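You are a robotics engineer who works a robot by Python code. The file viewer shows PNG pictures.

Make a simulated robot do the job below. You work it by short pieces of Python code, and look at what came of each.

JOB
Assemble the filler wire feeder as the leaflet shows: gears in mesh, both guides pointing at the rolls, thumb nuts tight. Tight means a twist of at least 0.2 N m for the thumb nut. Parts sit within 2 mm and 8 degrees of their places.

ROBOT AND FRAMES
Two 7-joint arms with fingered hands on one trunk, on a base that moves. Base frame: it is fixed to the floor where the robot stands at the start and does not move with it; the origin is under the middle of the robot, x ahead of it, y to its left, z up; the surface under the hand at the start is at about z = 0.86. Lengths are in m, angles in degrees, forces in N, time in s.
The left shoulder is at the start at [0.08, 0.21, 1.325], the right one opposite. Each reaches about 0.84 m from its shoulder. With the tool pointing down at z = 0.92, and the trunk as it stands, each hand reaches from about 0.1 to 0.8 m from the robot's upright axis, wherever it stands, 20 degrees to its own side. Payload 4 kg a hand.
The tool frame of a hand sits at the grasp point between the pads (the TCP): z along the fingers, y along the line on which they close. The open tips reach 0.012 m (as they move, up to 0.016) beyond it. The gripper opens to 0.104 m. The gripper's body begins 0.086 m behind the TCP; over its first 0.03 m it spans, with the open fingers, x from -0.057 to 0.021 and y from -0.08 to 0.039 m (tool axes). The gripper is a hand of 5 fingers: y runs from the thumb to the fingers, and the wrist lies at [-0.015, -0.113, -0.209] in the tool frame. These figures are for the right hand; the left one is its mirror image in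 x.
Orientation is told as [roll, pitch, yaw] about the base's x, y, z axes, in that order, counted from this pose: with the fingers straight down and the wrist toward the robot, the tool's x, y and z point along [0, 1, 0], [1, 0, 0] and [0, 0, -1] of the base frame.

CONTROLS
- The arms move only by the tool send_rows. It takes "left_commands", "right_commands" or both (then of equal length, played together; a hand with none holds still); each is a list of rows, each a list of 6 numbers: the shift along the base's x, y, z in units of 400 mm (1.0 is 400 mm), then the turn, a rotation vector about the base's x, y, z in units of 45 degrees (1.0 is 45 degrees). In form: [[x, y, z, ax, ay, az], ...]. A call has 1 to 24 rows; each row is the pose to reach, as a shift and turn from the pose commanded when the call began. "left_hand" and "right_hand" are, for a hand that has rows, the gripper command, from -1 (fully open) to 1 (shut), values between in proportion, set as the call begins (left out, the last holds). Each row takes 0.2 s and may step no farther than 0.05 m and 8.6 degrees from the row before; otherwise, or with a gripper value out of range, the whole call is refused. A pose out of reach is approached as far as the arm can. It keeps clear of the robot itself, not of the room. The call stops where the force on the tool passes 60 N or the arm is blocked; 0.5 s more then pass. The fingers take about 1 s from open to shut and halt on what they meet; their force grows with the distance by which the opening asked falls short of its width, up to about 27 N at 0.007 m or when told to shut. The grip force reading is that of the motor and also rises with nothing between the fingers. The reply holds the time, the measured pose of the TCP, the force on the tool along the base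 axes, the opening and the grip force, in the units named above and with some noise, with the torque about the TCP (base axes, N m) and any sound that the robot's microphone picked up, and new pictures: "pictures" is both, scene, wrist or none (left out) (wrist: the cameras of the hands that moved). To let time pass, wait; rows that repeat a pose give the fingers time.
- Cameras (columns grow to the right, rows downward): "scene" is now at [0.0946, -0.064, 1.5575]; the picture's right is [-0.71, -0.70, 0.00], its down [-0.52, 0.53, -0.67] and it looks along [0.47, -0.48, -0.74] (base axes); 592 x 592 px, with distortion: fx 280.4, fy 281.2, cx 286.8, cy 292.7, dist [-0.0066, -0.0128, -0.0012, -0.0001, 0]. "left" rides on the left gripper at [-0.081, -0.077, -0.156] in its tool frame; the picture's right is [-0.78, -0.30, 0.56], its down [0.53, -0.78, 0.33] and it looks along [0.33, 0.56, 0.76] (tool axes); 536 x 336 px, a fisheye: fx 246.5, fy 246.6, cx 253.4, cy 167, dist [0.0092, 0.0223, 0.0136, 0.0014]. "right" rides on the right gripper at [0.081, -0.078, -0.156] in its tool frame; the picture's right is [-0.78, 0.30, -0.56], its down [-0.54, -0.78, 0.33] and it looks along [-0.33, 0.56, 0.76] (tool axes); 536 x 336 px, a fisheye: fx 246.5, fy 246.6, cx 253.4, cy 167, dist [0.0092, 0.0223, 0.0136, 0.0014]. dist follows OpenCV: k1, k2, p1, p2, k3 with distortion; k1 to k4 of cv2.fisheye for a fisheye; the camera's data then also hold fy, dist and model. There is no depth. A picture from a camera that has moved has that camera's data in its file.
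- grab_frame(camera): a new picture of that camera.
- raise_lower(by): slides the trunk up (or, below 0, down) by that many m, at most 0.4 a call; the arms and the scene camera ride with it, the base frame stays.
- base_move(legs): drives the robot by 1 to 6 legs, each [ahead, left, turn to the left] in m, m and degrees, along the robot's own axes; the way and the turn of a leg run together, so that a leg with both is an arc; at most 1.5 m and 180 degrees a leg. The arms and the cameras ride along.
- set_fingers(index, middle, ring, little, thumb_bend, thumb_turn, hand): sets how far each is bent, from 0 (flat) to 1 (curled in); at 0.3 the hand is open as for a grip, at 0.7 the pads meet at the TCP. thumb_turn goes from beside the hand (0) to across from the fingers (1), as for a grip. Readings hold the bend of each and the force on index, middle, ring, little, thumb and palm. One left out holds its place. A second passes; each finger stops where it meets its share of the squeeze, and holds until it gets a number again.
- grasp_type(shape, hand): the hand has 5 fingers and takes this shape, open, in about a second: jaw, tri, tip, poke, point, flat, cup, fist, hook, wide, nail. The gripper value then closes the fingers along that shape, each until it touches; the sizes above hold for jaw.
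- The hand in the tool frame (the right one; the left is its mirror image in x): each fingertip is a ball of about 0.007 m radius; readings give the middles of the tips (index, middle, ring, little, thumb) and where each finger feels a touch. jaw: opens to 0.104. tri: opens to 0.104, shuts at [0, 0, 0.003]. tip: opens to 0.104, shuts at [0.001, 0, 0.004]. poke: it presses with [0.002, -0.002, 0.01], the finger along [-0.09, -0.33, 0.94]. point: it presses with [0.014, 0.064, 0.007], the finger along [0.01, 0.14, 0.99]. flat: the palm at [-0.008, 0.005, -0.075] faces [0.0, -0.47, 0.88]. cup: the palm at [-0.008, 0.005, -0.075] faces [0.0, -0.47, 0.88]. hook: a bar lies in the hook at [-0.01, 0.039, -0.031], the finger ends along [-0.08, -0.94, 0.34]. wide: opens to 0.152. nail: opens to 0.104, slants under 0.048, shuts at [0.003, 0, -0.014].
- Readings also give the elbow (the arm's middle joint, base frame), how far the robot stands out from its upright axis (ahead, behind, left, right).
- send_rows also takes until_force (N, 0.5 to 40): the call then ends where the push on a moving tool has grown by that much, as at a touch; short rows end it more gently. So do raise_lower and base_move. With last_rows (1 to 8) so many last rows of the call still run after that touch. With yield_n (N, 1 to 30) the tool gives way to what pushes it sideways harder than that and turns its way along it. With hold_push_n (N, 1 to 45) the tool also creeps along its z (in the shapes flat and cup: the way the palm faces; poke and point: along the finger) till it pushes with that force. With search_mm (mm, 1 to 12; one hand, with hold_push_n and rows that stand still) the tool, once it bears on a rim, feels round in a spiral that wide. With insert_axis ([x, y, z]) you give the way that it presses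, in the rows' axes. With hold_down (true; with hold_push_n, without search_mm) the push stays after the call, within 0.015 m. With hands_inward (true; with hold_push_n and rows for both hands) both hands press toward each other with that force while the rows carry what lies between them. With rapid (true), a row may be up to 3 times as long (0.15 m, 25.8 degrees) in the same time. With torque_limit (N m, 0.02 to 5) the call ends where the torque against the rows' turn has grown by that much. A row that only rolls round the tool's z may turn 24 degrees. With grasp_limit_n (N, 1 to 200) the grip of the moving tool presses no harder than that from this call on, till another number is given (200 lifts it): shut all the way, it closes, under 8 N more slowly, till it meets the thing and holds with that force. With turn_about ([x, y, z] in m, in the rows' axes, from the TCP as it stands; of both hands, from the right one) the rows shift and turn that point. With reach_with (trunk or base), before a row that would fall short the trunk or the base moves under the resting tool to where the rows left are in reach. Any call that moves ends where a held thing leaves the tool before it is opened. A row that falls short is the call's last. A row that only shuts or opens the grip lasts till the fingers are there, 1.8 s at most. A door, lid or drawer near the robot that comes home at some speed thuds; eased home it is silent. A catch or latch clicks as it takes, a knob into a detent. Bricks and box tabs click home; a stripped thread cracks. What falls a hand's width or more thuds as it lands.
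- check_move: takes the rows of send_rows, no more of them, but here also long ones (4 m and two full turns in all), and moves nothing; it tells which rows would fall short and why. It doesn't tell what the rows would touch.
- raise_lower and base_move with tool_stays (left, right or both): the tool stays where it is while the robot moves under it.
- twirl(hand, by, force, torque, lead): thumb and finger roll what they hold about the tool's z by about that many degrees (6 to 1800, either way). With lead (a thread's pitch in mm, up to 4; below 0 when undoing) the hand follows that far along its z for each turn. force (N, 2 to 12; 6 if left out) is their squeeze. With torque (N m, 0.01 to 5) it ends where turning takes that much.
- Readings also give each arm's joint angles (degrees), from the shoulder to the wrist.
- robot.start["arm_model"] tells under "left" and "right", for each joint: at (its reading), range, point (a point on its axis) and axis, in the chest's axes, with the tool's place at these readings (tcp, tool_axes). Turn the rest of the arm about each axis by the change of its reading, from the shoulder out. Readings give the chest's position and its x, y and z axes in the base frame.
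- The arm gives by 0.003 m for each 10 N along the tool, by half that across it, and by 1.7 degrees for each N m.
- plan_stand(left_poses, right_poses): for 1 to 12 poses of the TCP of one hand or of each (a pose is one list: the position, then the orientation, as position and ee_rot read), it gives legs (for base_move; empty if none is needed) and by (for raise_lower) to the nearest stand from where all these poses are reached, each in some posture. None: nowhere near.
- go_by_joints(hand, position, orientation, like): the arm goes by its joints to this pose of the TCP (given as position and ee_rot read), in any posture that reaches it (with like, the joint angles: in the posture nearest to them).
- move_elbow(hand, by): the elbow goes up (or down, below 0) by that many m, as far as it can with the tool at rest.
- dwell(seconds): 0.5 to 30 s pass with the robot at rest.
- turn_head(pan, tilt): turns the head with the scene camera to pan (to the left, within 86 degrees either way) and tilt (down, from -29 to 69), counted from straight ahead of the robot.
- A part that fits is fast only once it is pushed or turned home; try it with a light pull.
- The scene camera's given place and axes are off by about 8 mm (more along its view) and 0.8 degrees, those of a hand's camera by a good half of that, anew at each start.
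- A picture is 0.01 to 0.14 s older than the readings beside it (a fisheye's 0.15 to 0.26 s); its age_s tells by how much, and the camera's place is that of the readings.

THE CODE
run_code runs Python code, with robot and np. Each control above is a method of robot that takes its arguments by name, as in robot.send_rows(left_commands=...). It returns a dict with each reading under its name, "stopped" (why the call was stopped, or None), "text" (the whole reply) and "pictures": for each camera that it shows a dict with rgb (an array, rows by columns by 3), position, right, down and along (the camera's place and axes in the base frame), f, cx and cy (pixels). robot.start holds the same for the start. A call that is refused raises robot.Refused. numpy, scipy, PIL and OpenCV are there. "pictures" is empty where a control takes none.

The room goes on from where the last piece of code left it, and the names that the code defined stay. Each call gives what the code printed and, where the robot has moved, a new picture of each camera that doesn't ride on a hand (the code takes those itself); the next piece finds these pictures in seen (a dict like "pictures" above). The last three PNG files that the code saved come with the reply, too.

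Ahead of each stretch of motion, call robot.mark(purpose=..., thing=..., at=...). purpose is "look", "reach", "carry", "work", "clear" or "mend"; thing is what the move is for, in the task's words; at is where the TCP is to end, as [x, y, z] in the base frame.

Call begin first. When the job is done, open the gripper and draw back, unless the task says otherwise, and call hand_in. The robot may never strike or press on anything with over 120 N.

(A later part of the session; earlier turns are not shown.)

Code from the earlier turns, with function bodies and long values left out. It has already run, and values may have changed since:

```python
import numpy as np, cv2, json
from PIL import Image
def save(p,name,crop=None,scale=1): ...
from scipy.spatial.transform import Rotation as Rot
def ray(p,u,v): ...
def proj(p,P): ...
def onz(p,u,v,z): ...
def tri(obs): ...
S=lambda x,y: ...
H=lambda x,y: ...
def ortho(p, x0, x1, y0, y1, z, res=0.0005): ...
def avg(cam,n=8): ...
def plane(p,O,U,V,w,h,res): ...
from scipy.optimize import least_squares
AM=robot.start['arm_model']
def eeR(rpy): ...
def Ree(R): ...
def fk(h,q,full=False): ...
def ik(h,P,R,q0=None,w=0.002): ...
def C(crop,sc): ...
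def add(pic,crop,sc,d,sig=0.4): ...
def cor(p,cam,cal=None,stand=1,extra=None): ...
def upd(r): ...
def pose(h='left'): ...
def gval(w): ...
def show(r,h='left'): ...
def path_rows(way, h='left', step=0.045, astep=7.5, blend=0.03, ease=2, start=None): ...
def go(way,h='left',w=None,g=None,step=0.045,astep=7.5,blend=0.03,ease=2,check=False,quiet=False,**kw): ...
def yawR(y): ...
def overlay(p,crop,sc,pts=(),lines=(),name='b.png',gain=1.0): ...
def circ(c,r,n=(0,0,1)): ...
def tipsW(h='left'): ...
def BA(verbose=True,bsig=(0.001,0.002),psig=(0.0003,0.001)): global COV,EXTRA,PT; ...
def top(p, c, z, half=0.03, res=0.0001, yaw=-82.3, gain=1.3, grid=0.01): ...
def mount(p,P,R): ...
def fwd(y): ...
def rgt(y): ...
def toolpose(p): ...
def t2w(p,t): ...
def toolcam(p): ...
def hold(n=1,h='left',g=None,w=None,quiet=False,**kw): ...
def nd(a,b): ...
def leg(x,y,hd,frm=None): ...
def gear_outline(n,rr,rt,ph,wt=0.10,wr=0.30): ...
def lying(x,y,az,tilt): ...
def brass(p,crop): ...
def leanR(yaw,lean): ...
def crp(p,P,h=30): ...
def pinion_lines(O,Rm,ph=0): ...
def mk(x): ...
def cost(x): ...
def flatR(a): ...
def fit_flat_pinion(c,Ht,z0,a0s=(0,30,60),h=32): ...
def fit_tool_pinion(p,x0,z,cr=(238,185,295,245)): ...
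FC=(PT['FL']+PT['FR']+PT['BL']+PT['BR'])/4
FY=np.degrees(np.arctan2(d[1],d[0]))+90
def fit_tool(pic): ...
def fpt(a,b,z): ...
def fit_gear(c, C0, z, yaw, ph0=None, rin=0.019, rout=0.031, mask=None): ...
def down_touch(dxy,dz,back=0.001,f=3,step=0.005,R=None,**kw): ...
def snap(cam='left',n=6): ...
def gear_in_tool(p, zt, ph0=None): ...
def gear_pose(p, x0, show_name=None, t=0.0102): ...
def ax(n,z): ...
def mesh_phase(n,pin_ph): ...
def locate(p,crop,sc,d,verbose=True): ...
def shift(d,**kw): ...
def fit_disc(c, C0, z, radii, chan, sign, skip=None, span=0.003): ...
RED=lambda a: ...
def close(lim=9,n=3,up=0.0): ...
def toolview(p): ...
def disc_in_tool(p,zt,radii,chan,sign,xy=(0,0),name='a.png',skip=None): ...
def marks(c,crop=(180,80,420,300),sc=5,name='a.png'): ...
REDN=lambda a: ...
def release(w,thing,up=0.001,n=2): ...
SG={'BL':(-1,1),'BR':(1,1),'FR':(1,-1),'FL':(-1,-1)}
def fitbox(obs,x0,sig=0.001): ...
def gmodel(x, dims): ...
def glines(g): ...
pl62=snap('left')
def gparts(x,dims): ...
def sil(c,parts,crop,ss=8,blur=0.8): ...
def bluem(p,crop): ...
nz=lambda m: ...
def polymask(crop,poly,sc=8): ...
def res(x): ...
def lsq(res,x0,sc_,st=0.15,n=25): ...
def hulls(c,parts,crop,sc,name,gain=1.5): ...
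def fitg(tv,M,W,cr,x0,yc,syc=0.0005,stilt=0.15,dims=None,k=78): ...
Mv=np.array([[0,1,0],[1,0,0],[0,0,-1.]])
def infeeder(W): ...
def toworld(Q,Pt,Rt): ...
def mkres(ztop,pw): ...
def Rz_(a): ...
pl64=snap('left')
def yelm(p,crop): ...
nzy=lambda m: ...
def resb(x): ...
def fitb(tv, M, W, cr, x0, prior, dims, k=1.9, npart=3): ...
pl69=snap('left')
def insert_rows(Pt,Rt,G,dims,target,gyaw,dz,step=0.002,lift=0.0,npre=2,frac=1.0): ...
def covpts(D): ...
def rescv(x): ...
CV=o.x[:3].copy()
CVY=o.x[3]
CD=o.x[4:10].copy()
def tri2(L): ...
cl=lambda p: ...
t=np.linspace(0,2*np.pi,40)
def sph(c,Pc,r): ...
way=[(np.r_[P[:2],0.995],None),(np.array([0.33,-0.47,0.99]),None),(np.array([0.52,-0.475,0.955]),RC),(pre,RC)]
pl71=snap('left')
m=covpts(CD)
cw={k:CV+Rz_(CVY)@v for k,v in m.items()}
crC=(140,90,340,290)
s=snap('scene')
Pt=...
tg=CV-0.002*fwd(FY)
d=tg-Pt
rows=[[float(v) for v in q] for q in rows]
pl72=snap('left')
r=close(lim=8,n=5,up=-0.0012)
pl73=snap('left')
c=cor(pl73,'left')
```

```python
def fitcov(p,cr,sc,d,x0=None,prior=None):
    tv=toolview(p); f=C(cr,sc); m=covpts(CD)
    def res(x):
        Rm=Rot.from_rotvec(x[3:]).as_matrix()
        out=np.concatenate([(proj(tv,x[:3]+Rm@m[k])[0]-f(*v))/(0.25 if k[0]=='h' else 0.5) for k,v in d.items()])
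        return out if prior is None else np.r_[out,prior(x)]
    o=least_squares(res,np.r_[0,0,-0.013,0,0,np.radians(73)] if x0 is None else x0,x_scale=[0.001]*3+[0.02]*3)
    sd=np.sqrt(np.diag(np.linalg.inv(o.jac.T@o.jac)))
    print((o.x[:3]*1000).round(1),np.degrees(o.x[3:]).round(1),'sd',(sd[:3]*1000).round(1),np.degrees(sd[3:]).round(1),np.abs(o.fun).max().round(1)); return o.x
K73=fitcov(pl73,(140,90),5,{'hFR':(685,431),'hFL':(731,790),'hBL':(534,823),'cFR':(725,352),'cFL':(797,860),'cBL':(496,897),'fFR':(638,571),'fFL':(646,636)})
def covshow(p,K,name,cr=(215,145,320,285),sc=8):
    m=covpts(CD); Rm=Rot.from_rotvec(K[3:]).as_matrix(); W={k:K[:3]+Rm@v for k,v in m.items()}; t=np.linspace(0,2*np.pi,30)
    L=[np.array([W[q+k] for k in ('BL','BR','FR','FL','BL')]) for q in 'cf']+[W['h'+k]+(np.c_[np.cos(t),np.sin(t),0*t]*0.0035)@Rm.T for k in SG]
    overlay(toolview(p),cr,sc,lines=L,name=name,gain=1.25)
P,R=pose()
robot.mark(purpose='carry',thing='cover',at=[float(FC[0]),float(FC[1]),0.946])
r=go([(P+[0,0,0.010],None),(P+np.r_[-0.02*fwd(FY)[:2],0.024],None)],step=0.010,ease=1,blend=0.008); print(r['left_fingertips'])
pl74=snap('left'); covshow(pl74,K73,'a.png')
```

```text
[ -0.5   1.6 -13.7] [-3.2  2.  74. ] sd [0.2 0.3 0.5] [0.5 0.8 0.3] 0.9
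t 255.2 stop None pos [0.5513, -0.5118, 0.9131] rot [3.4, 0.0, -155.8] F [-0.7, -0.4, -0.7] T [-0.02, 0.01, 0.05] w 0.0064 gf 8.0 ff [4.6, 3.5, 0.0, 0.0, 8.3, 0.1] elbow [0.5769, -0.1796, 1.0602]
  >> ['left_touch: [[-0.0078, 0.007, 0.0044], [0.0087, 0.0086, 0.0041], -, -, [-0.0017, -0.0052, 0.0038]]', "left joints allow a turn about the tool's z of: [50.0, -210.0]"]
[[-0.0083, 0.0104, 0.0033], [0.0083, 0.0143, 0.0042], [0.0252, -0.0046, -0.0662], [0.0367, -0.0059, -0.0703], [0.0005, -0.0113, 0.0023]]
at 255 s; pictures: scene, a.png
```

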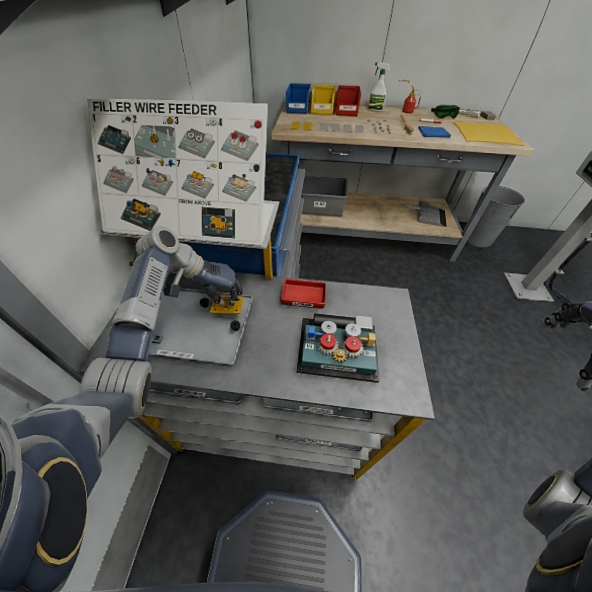

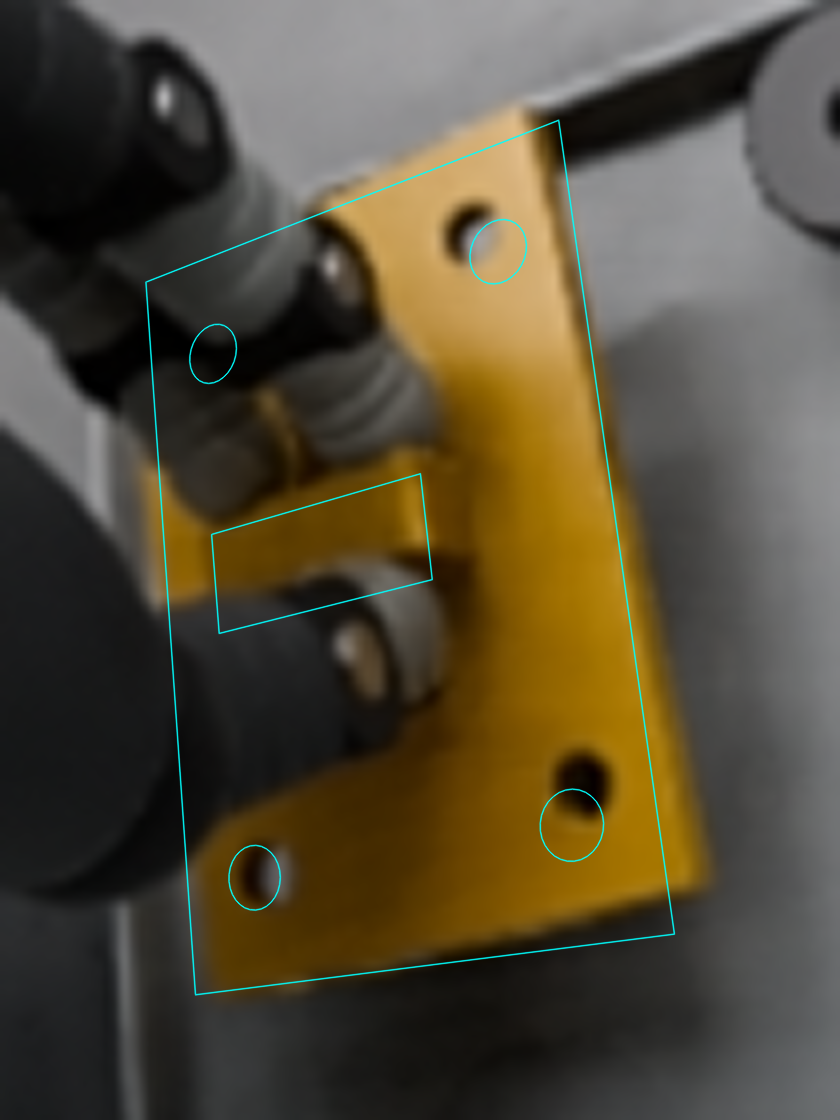

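```python
K74=fitcov(pl74,(215,145),8,{'hFR':(472,235),'hFL':(583,783),'hBL':(268,875),'cFR':(524,99),'cFL':(712,884),'fFR':(410,451),'fFL':(422,551)},x0=K73)
def tilt(K):
    n=Rot.from_rotvec(K[3:]).as_matrix(); return np.degrees([n[0,2],n[1,2],np.arctan2(n[1,0],n[0,0])]).round(1)
print(tilt(K73),tilt(K74))
covshow(pl74,K74,'a.png')
```

```text
[  1.1   1.5 -13.5] [-2.   2.4 79.3] sd [0.3 0.3 0.6] [0.5 0.9 0.3] 3.4
[-0.3  3.5 73.9] [ 0.5  2.8 79.3]
at 255 s; pictures: a.png
```

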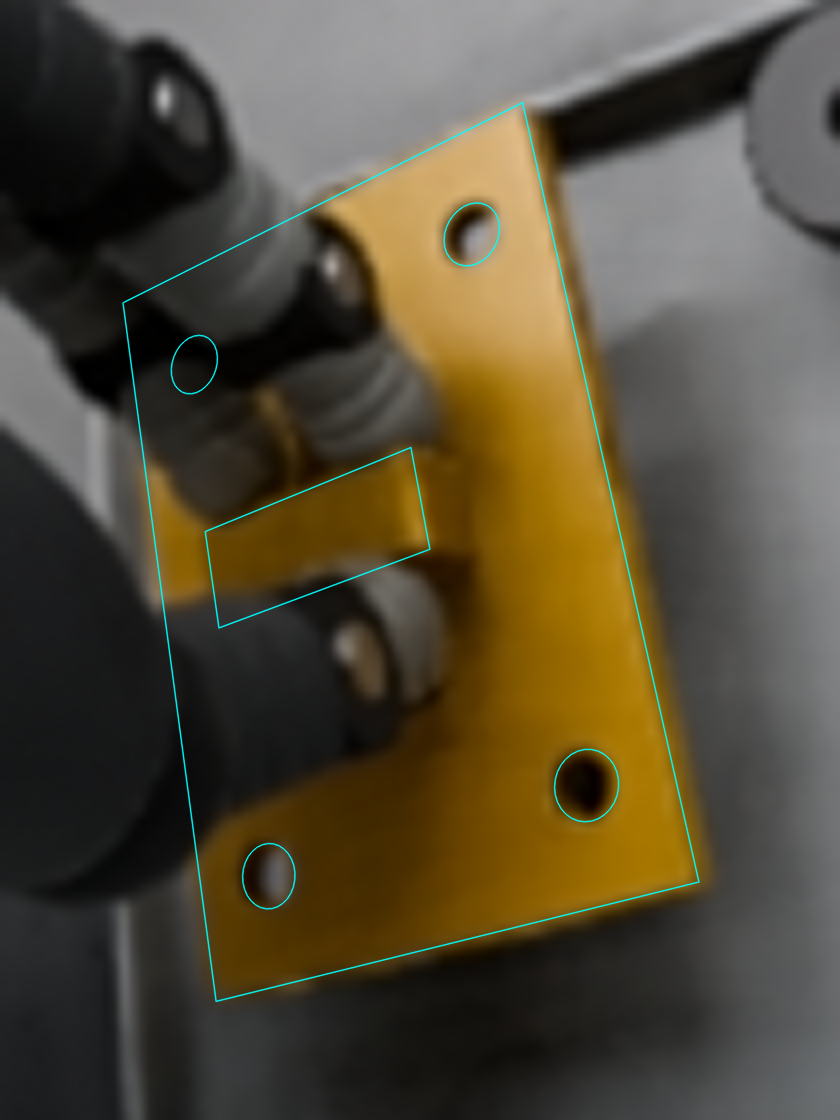

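```python
R2=leanR(FY-81,2.8)
off=R2@Mv@K74[:3]
hov=np.r_[FC[:2]-off[:2],0.971]
way=[(np.array([0.52,-0.475,0.955]),None),(np.array([0.37,-0.47,0.987]),R2),(np.r_[hov[:2]+[0.008,0],0.987],None),(hov,None)]
r=go(way,step=0.035,blend=0.02); print(r['left_fingertips'])
pl75=snap('left'); c=cor(pl75,'left'); marks(c,(160,90,400,330),5,name='a.png'); covshow(pl75,K74,'b.png')
pr=snap('right',12); save(pr,'c.png',(0,0,120,130),8)
```

```text
t 258.8 stop None pos [0.2307, -0.48, 0.9704] rot [2.6, 0.1, -163.0] F [-0.1, 0.1, -0.7] T [0.0, 0.01, -0.03] w 0.0064 gf 7.8 ff [4.6, 3.4, 0.1, 0.1, 8.3, 0.0] elbow [0.4775, -0.2151, 1.0502]
  >> ['left_touch: [[-0.0081, 0.0053, 0.0044], [0.0087, 0.0095, 0.0034], -, -, [-0.001, -0.0057, 0.0033]]', "left joints allow a turn about the tool's z of: [80.0, -190.0]"]
[[-0.0083, 0.0104, 0.0033], [0.0083, 0.0143, 0.0042], [0.0252, -0.0046, -0.0662], [0.0371, -0.0051, -0.0709], [0.0005, -0.0113, 0.0023]]
{'shaft': [836, 546], 'FL': [696, 746], 'FR': [630, 434], 'BL': [524, 809], 'BR': [445, 509], 'IN': [733, 1010], 'OUT': [568, 330], 'lIN': [885, 971], 'lOUT': [692, 298], 'lO1': [653, 263], 'lO2': [700, 238], 'lO3': [733, 334], 'lO4': [682, 359], 'lI1': [840, 927], 'lI2': [905, 909], 'lI3': [932, 1014], 'lI4': [866, 1032], 'gb1': [314, 437], 'gb2': [424, 377], 'gb4': [336, 586], 'scrBR': [416, 443], 'scrFR': [889, 193]}
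at 259 s; pictures: scene, a.png, b.png, c.png
```

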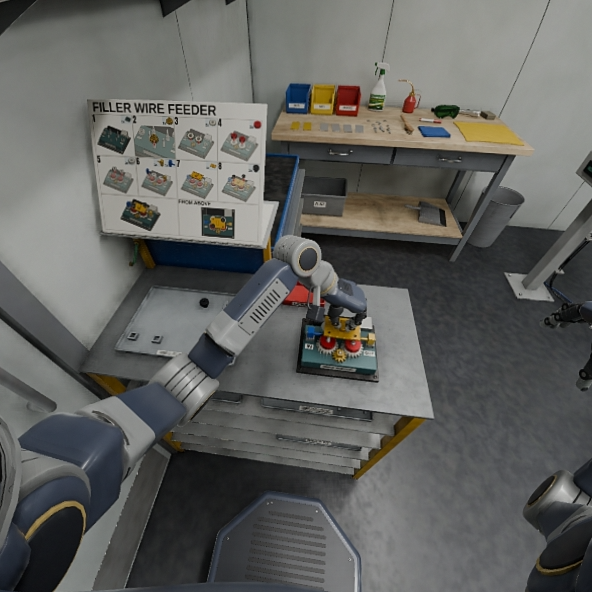

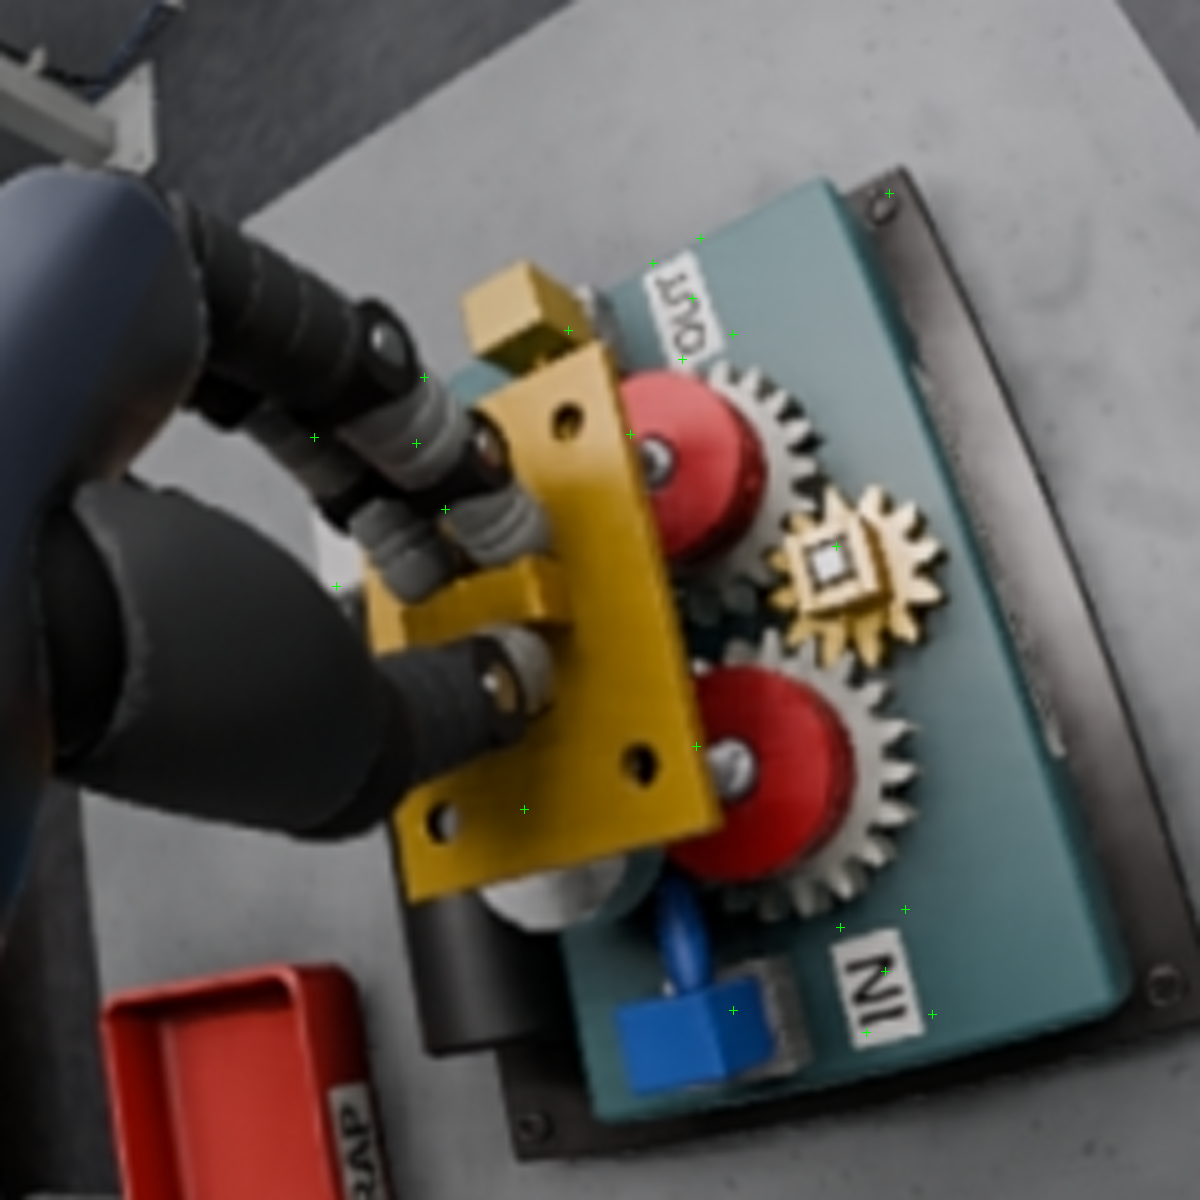

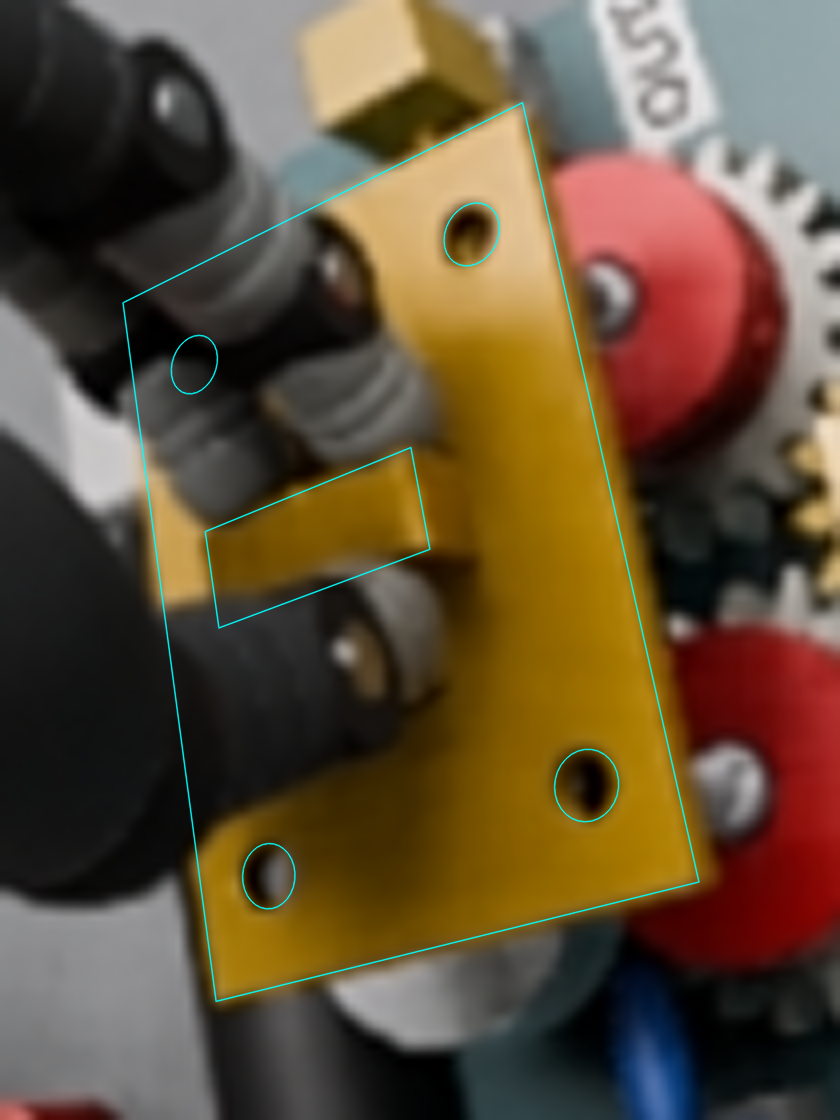

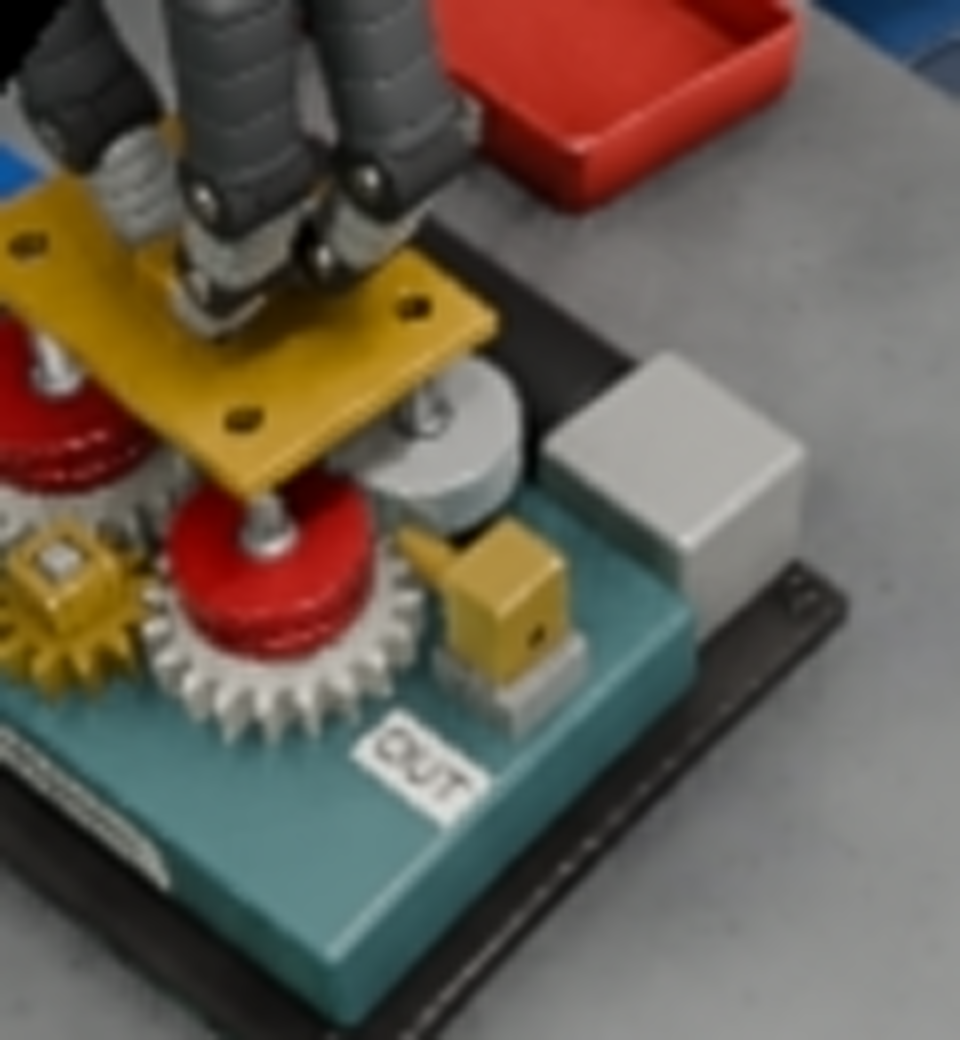

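```python
Pt,Rt,cc=locate(pl75,(160,90),5,{'shaft':(829,563),'lO1':(644,275),'lO2':(691,251),'lI1':(833,944),'lI2':(897,927),'lI3':(924,1034),'lI4':(858,1050),'scrFR':(881,205)})
print(Pt,Ree(Rt))
dL={'hFR':(470,236),'hFL':(584,786),'hBL':(268,876),'cFR':(524,102),'cFL':(706,884),'cBL':(216,1003),'fFR':(410,451),'fFL':(424,551)}
K75=fitcov(pl75,(215,145),8,dL,x0=K74); print(tilt(K75))
def locr(p,cr,sc,d,cam='right'):
    f=C(cr,sc); W=np.array([PT[k] for k in d]); uv=np.array([f(*v) for v in d.values()])
    o=least_squares(lambda x:np.r_[(proj(cor(p,cam,extra=x),W)-uv).ravel()/0.3,x[:3]/0.003,x[3:]/0.01],np.zeros(6),x_scale=0.001)
    c=cor(p,cam,extra=o.x); print('locr',(o.x[:3]*1000).round(1),np.degrees(o.x[3:]).round(2),(proj(c,W)-uv).round(1).tolist()); return c
cr_=locr(pr,(0,0),8,{'shaft':(58,560),'lO4':(399,710),'lO3':(353,752),'lO2':(446,827),'lO1':(492,783),'scrBR':(802,594),'gb1':(806,455),'gb2':(684,541),'gb3':(543,447),'gb4':(671,350)})
dR={'hFL':(28,243),'hFR':(243,419),'hBR':(415,307),'cFR':(254,484),'cBR':(497,320)}
m=covpts(CD)
def resj(x,useR=True):
    Rm=Rot.from_rotvec([x[3],x[4],0]).as_matrix()@Rz_(FY+np.degrees(x[5])); out=[]
    f=C((215,145),8); out+=[(proj(cc,x[:3]+Rm@m[k])[0]-f(*v))/(0.25 if k[0]=='h' else 0.5) for k,v in dL.items()]
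    f=C((0,0),8)
    if useR: out+=[(proj(cr_,x[:3]+Rm@m[k])[0]-f(*v))/(0.35 if k[0]=='h' else 0.7) for k,v in dR.items()]
    return np.concatenate(out)
for useR in (False,True):
    o=least_squares(lambda x:resj(x,useR),np.r_[FC[:2],0.957,0,0,0],x_scale=[0.001]*3+[0.02]*3); XJ=o.x
    print(infeeder(XJ[:3]).round(1),np.degrees(XJ[3:]).round(2),np.abs(o.fun).max().round(1))
    Rm=Rot.from_rotvec([XJ[3],XJ[4],0]).as_matrix()@Rz_(FY+np.degrees(XJ[5]))
    print({k:(infeeder(XJ[:3]+Rm@m['h'+k])-infeeder(PT[k]))[0].round(1).tolist() for k in SG})
print({k:infeeder(PT[k])[0].round(1).tolist() for k in SG})
overlay(cc,(250,150,340,270),9,[np.r_[PT[k][:2],0.928] for k in SG],[np.r_[PT[k][:2],0.928]+0.005*np.c_[np.cos(t),np.sin(t),0*t] for k in SG],name='a.png',gain=1.2)
```

```text
locate shift [-3.1  1.6 -1.3] [ 0.05 -0.   -0.12] rms 0.2
[ 0.2289 -0.4785  0.971 ] [   2.4981    0.0865 -163.2138]
[  1.    1.7 -13.6] [-2.1  2.3 79.3] sd [0.3 0.3 0.6] [0.5 0.8 0.3] 2.0
[ 0.4  2.8 79.3]
locr [ 1.8 -0.7 -2.5] [0.14 0.2  0.02] [[0.7, -0.1], [-0.3, -0.1], [-0.5, 0.1], [0.2, 0.0], [0.0, -0.1], [0.4, 0.3], [-0.1, -0.7], [0.3, 0.8], [-0.2, -0.4], [-0.7, 0.2]]
[[  0.2   0.2 957.5]] [ 0.44 -0.34 -1.53] 2.0
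{'BL': [0.6, 1.3, 19.4], 'BR': [1.1, -1.0, 13.1], 'FR': [-0.4, -0.6, 19.3], 'FL': [-0.4, 1.0, 13.8]}
[[  0.2   0.2 957.4]] [ 0.68 -0.56 -1.43] 2.2
{'BL': [0.6, 1.3, 19.4], 'BR': [1.1, -0.9, 12.8], 'FR': [-0.4, -0.5, 19.2], 'FL': [-0.4, 1.0, 14.0]}
{'BL': [-29.9, 19.2, 938.1], 'BR': [29.6, 19.8, 944.0], 'FR': [30.1, -19.5, 938.1], 'FL': [-29.9, -19.5, 943.9]}
at 259 s; pictures: a.png
```

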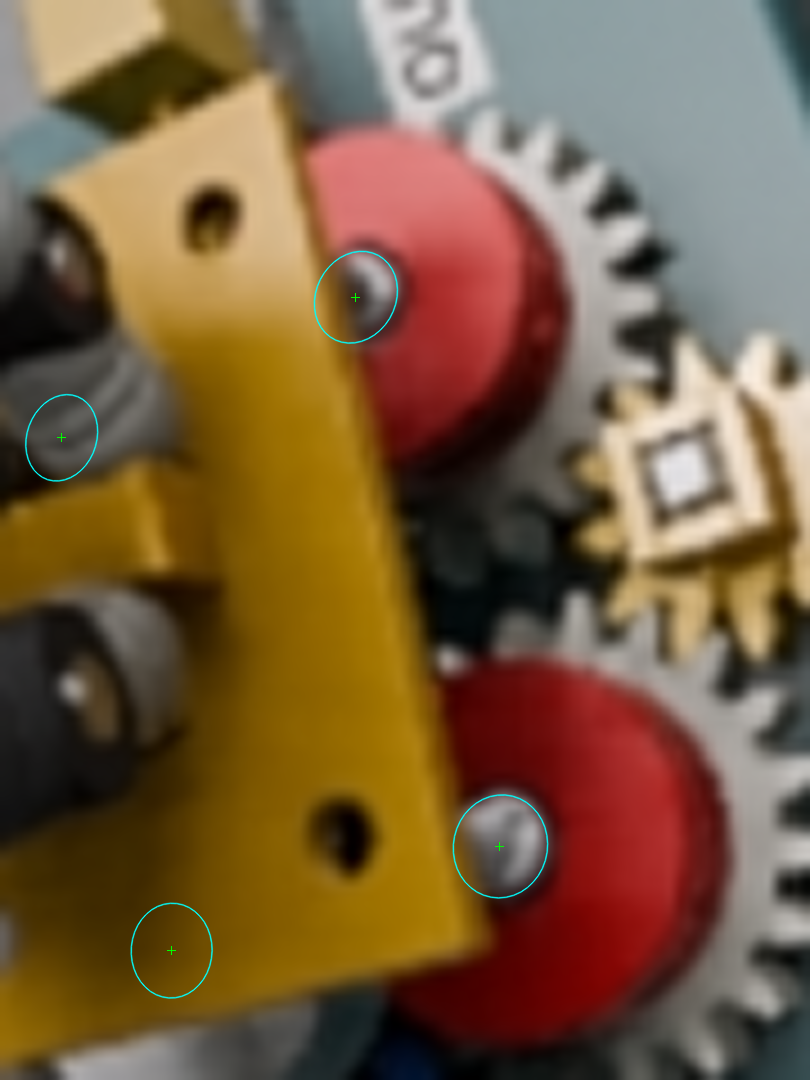

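```python
rv=np.array([-0.4,0.3,1.47]); Rc=Rot.from_rotvec(np.radians(rv)).as_matrix()
newP=np.r_[FC[:2],XJ[2]]-Rc@(XJ[:3]-Pt); d=newP-Pt; print(d)
zs=[0.002,0.004]+list(np.arange(0.006,0.0305,0.002))
rows=[[float(v) for v in np.r_[d[:2]*min(1,(i+1)/2)/0.4,-z_/0.4,rv*min(1,(i+1)/2)/45]] for i,z_ in enumerate(zs)]
r=upd(robot.send_rows(left_commands=rows,until_force=2.5)); show(r); print(r['left_fingertips'])
pl76=snap('left'); c=cor(pl76,'left'); marks(c,(160,90,400,330),5,name='a.png'); covshow(pl76,K75,'b.png')
pr=snap('right',12); save(pr,'c.png',(0,0,120,130),8)
```

```text
[ 0.0002  0.0004 -0.    ]
t 260.5 stop stopped in row 6 (left hand): the force on the tool changed by as much as was asked; the commanded pose now lies on the row's line, as far along as the tool got pos [0.2299, -0.4802, 0.9637] rot [2.9, -0.3, -161.9] F [-1.0, -0.6, -0.1] T [0.05, 0.05, -0.03] w 0.0057 gf 7.6 ff [6.0, 3.0, 0.0, 0.0, 7.1, 0.0] elbow [0.4744, -0.209, 1.0464]
  >> ['left_touch: [[-0.0074, 0.0059, 0.0049], [0.0093, 0.0078, 0.0039], -, -, [-0.0004, -0.0063, 0.0026]]', "left joints allow a turn about the tool's z of: [80.0, -190.0]", "stopped in row 6 (left hand): the force on the tool changed by as much as was asked; the commanded pose now lies on the row's line, as far along as the tool got"]
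[[-0.0083, 0.0104, 0.0033], [0.0087, 0.0133, 0.0039], [0.0248, -0.0039, -0.065], [0.0371, -0.0051, -0.0709], [0.0001, -0.0107, 0.0036]]
{'shaft': [818, 551], 'FL': [665, 757], 'FR': [607, 431], 'BL': [490, 815], 'BR': [417, 505], 'IN': [703, 1027], 'OUT': [552, 321], 'lIN': [861, 991], 'lOUT': [679, 290], 'lO1': [641, 254], 'lO2': [689, 228], 'lO3': [720, 328], 'lO4': [668, 353], 'lI1': [815, 944], 'lI2': [882, 928], 'lI3': [907, 1037], 'lI4': [839, 1053], 'gb1': [295, 427], 'gb2': [405, 367], 'gb4': [314, 579], 'scrBR': [402, 433], 'scrFR': [886, 185]}
at 261 s; pictures: scene, a.png, b.png, c.png
```

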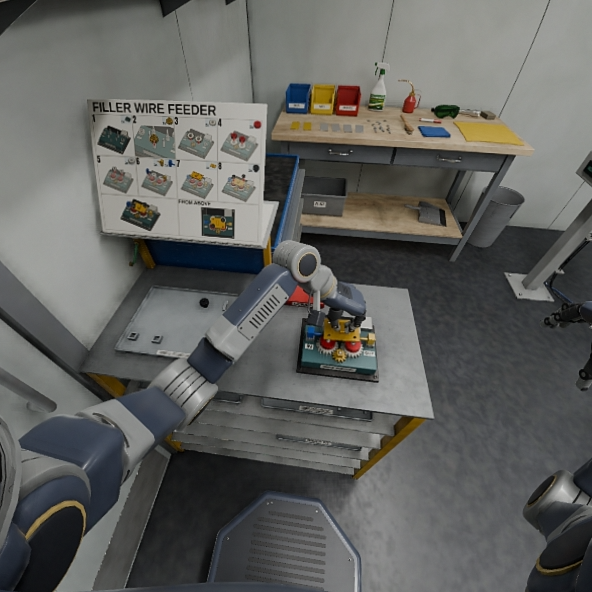

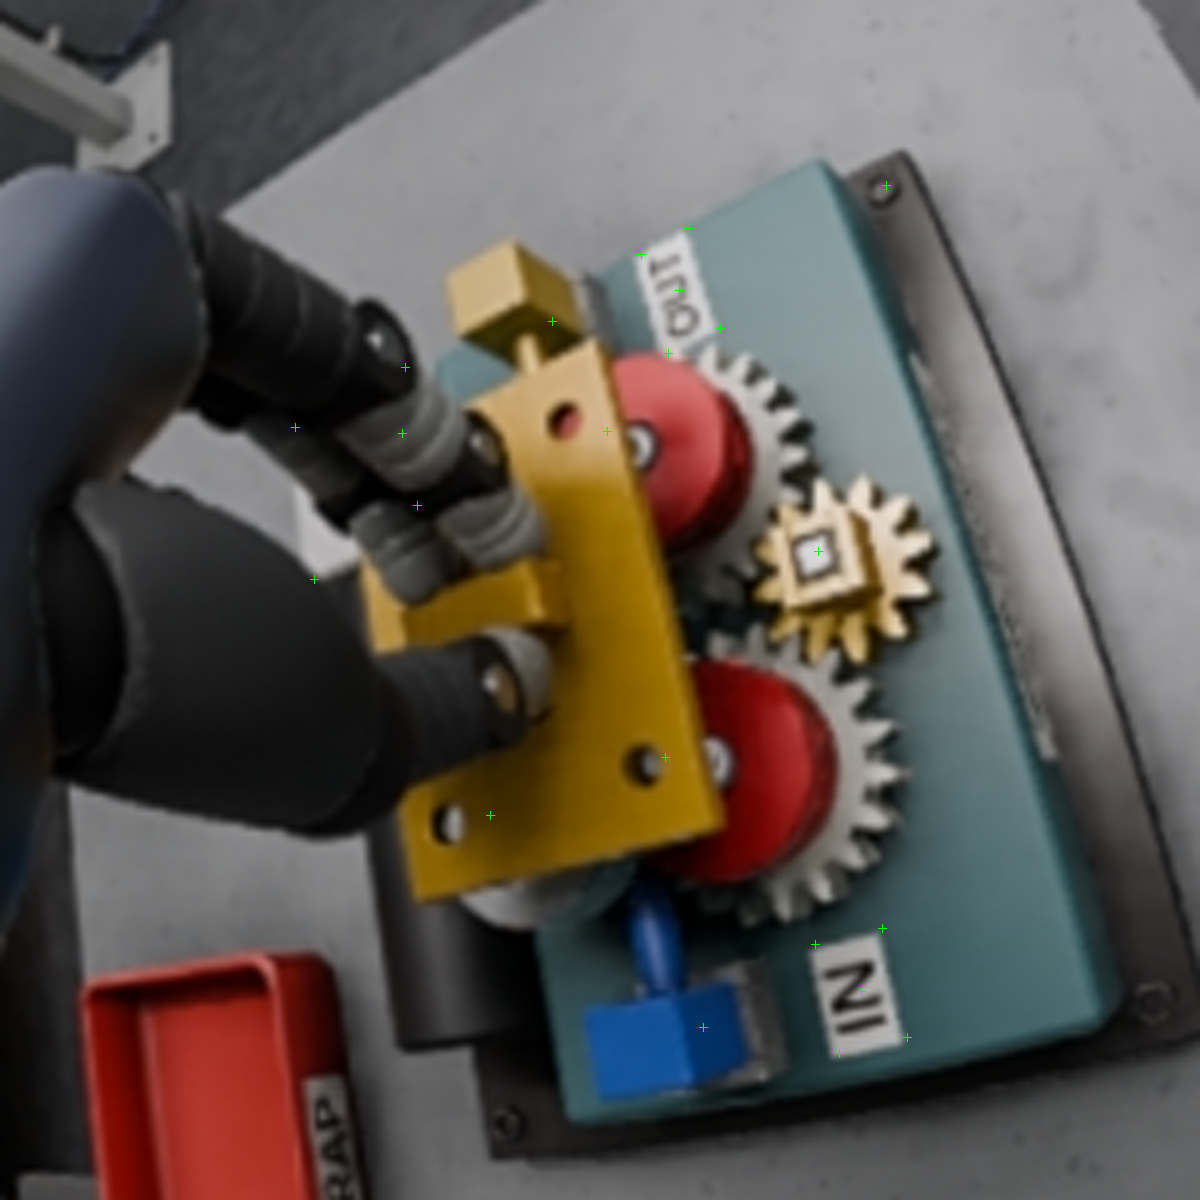

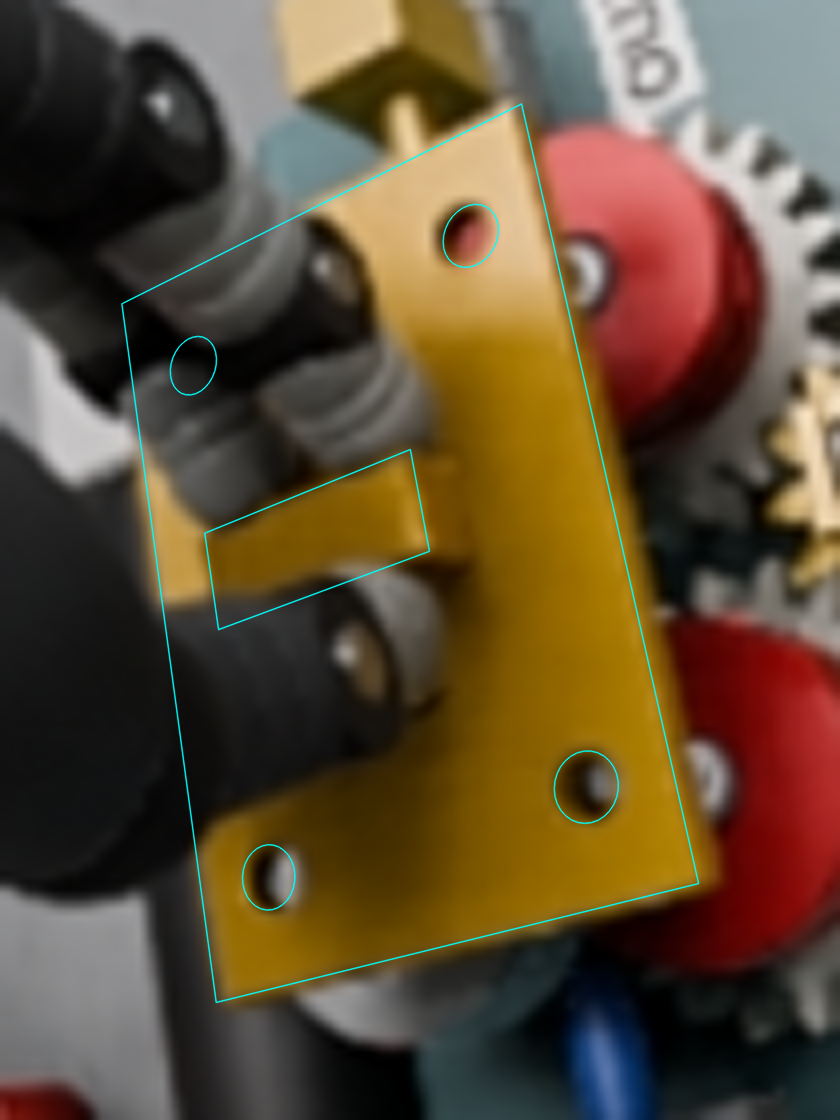

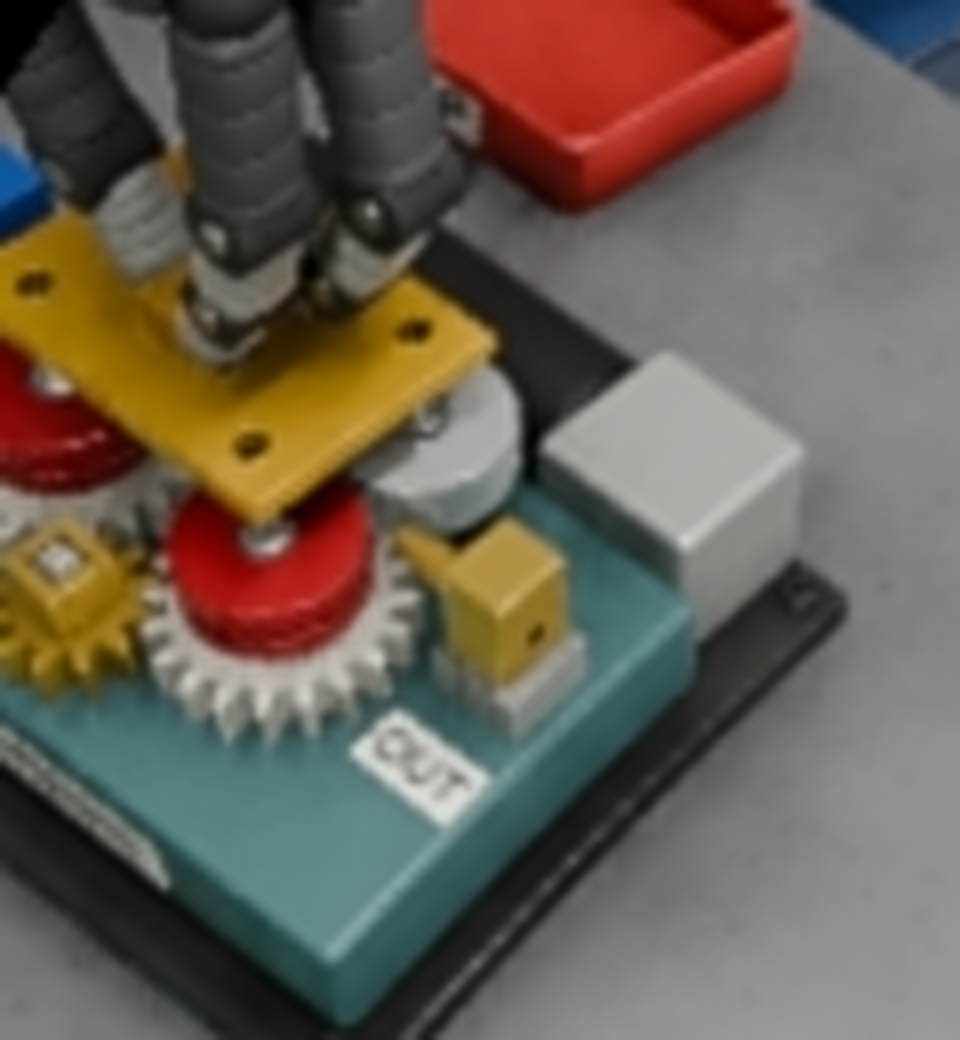

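```python
Pt,Rt,cc=locate(pl76,(160,90),5,{'shaft':(814,554),'lO1':(635,257),'lO2':(683,232),'lI1':(810,947),'lI2':(878,931),'lI3':(902,1041),'lI4':(833,1056),'scrFR':(881,189)})
print(Pt,Ree(Rt))
covshow(pl76,K75,'b.png')
dL={'hFR':(465,235),'hFL':(591,786),'hBL':(276,879),'cFR':(515,100),'cFL':(714,883),'cBL':(227,1007),'fFR':(408,451),'fFL':(424,552)}
K76=fitcov(pl76,(215,145),8,dL,x0=K75); print(tilt(K76))
cr_=locr(pr,(0,0),8,{'shaft':(58,560),'lO4':(399,710),'lO3':(353,752),'lO2':(446,827),'lO1':(492,783),'scrBR':(802,594),'gb1':(806,455),'gb2':(684,541),'gb3':(543,447),'gb4':(671,350)})
dR={'hFL':(34,283),'hFR':(251,444),'hBR':(414,330),'cFR':(264,507),'cBR':(497,340)}
for useR in (False,True):
    o=least_squares(lambda x:resj(x,useR),np.r_[FC[:2],0.957,0,0,0],x_scale=[0.001]*3+[0.02]*3); XJ=o.x
    print(infeeder(XJ[:3]).round(1),np.degrees(XJ[3:]).round(2),np.abs(o.fun).max().round(1))
    Rm=Rot.from_rotvec([XJ[3],XJ[4],0]).as_matrix()@Rz_(FY+np.degrees(XJ[5]))
    print({k:(infeeder(XJ[:3]+Rm@(m['h'+k]-[0,0,0.004])))[0].round(1).tolist() for k in SG})
# stud tips from located pictures
c62=locate(pl62,(180,100),5,{'shaft':(946,618),'lI1':(585,681),'lI2':(611,744),'lI3':(517,792),'lI4':(493,729)})[2]
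c69=locate(pl69,(160,90),5,{'shaft':(972,927),'lO1':(679,566),'lO2':(732,535),'lO3':(790,650),'lO4':(734,682),'scrFR':(936,447)})[2]
c64=locate(pl64,(180,100),5,{'shaft':(902,445),'lI1':(545,646),'lI2':(584,706),'lI3':(496,782),'lI4':(458,722),'lO3':(1148,140),'lO4':(1090,96)})[2]
ims=[]
for c_,ks in ((c62,('FL','BR','FR','BL')),(c69,('FL','BR','FR','BL')),(c64,('FL','BR','FR','BL'))):
    row=[]
    for k in ks:
        u,v=proj(c_,ax(k,0.936))[0]; u=int(np.clip(u,12,523)); v=int(np.clip(v,12,323)); cr=(u-12,v-12,u+12,v+12); top_=0.9455 if k in('FL','BR') else 0.938
        row.append(overlay(c_,cr,13,[ax(k,top_)],[ax(k,z_)+r_*np.c_[np.cos(t),np.sin(t),0*t] for z_,r_ in((top_,0.003),(0.928,0.005))],name=None,gain=1.1))
    ims.append(np.hstack(row))
Image.fromarray(np.vstack(ims)).save('a.png'); covshow(pl76,K76,'b.png')
```

```text
locate shift [-0.5  1.  -0.3] [ 0.05  0.   -0.07] rms 0.18
[ 0.2299 -0.4781  0.9633] [   2.8565   -0.1089 -161.9548]
[  0.7   1.5 -13.4] [-3.4  1.9 79.9] sd [0.3 0.3 0.6] [0.5 0.8 0.3] 1.9
[-0.6  3.5 79.9]
locr [ 1.7 -0.6 -2.4] [0.14 0.2  0.01] [[0.7, -0.1], [-0.3, -0.1], [-0.5, 0.1], [0.2, 0.0], [0.0, -0.1], [0.4, 0.3], [-0.1, -0.7], [0.3, 0.8], [-0.2, -0.4], [-0.7, 0.2]]
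[[ -1.1  -0.2 949.9]] [0.38 0.91 0.33] 1.9
{'BL': [-31.2, 19.1, 945.3], 'BR': [28.8, 19.4, 946.2], 'FR': [29.0, -19.6, 946.5], 'FL': [-31.0, -19.9, 945.6]}
[[ -0.9   0.2 949.2]] [0.42 0.92 0.34] 2.3
{'BL': [-31.0, 19.5, 944.6], 'BR': [29.0, 19.8, 945.5], 'FR': [29.3, -19.2, 945.9], 'FL': [-30.7, -19.5, 945.0]}
locate shift [-1.5  0.  -0.6] [0.   0.02 0.04] rms 0.16
locate shift [-1.7  1.8 -0.1] [ 0.05  0.   -0.05] rms 0.26
locate shift [-0.2  0.1 -0.6] [ 0.02 -0.03  0.02] rms 0.2
at 261 s; pictures: a.png, b.png
```

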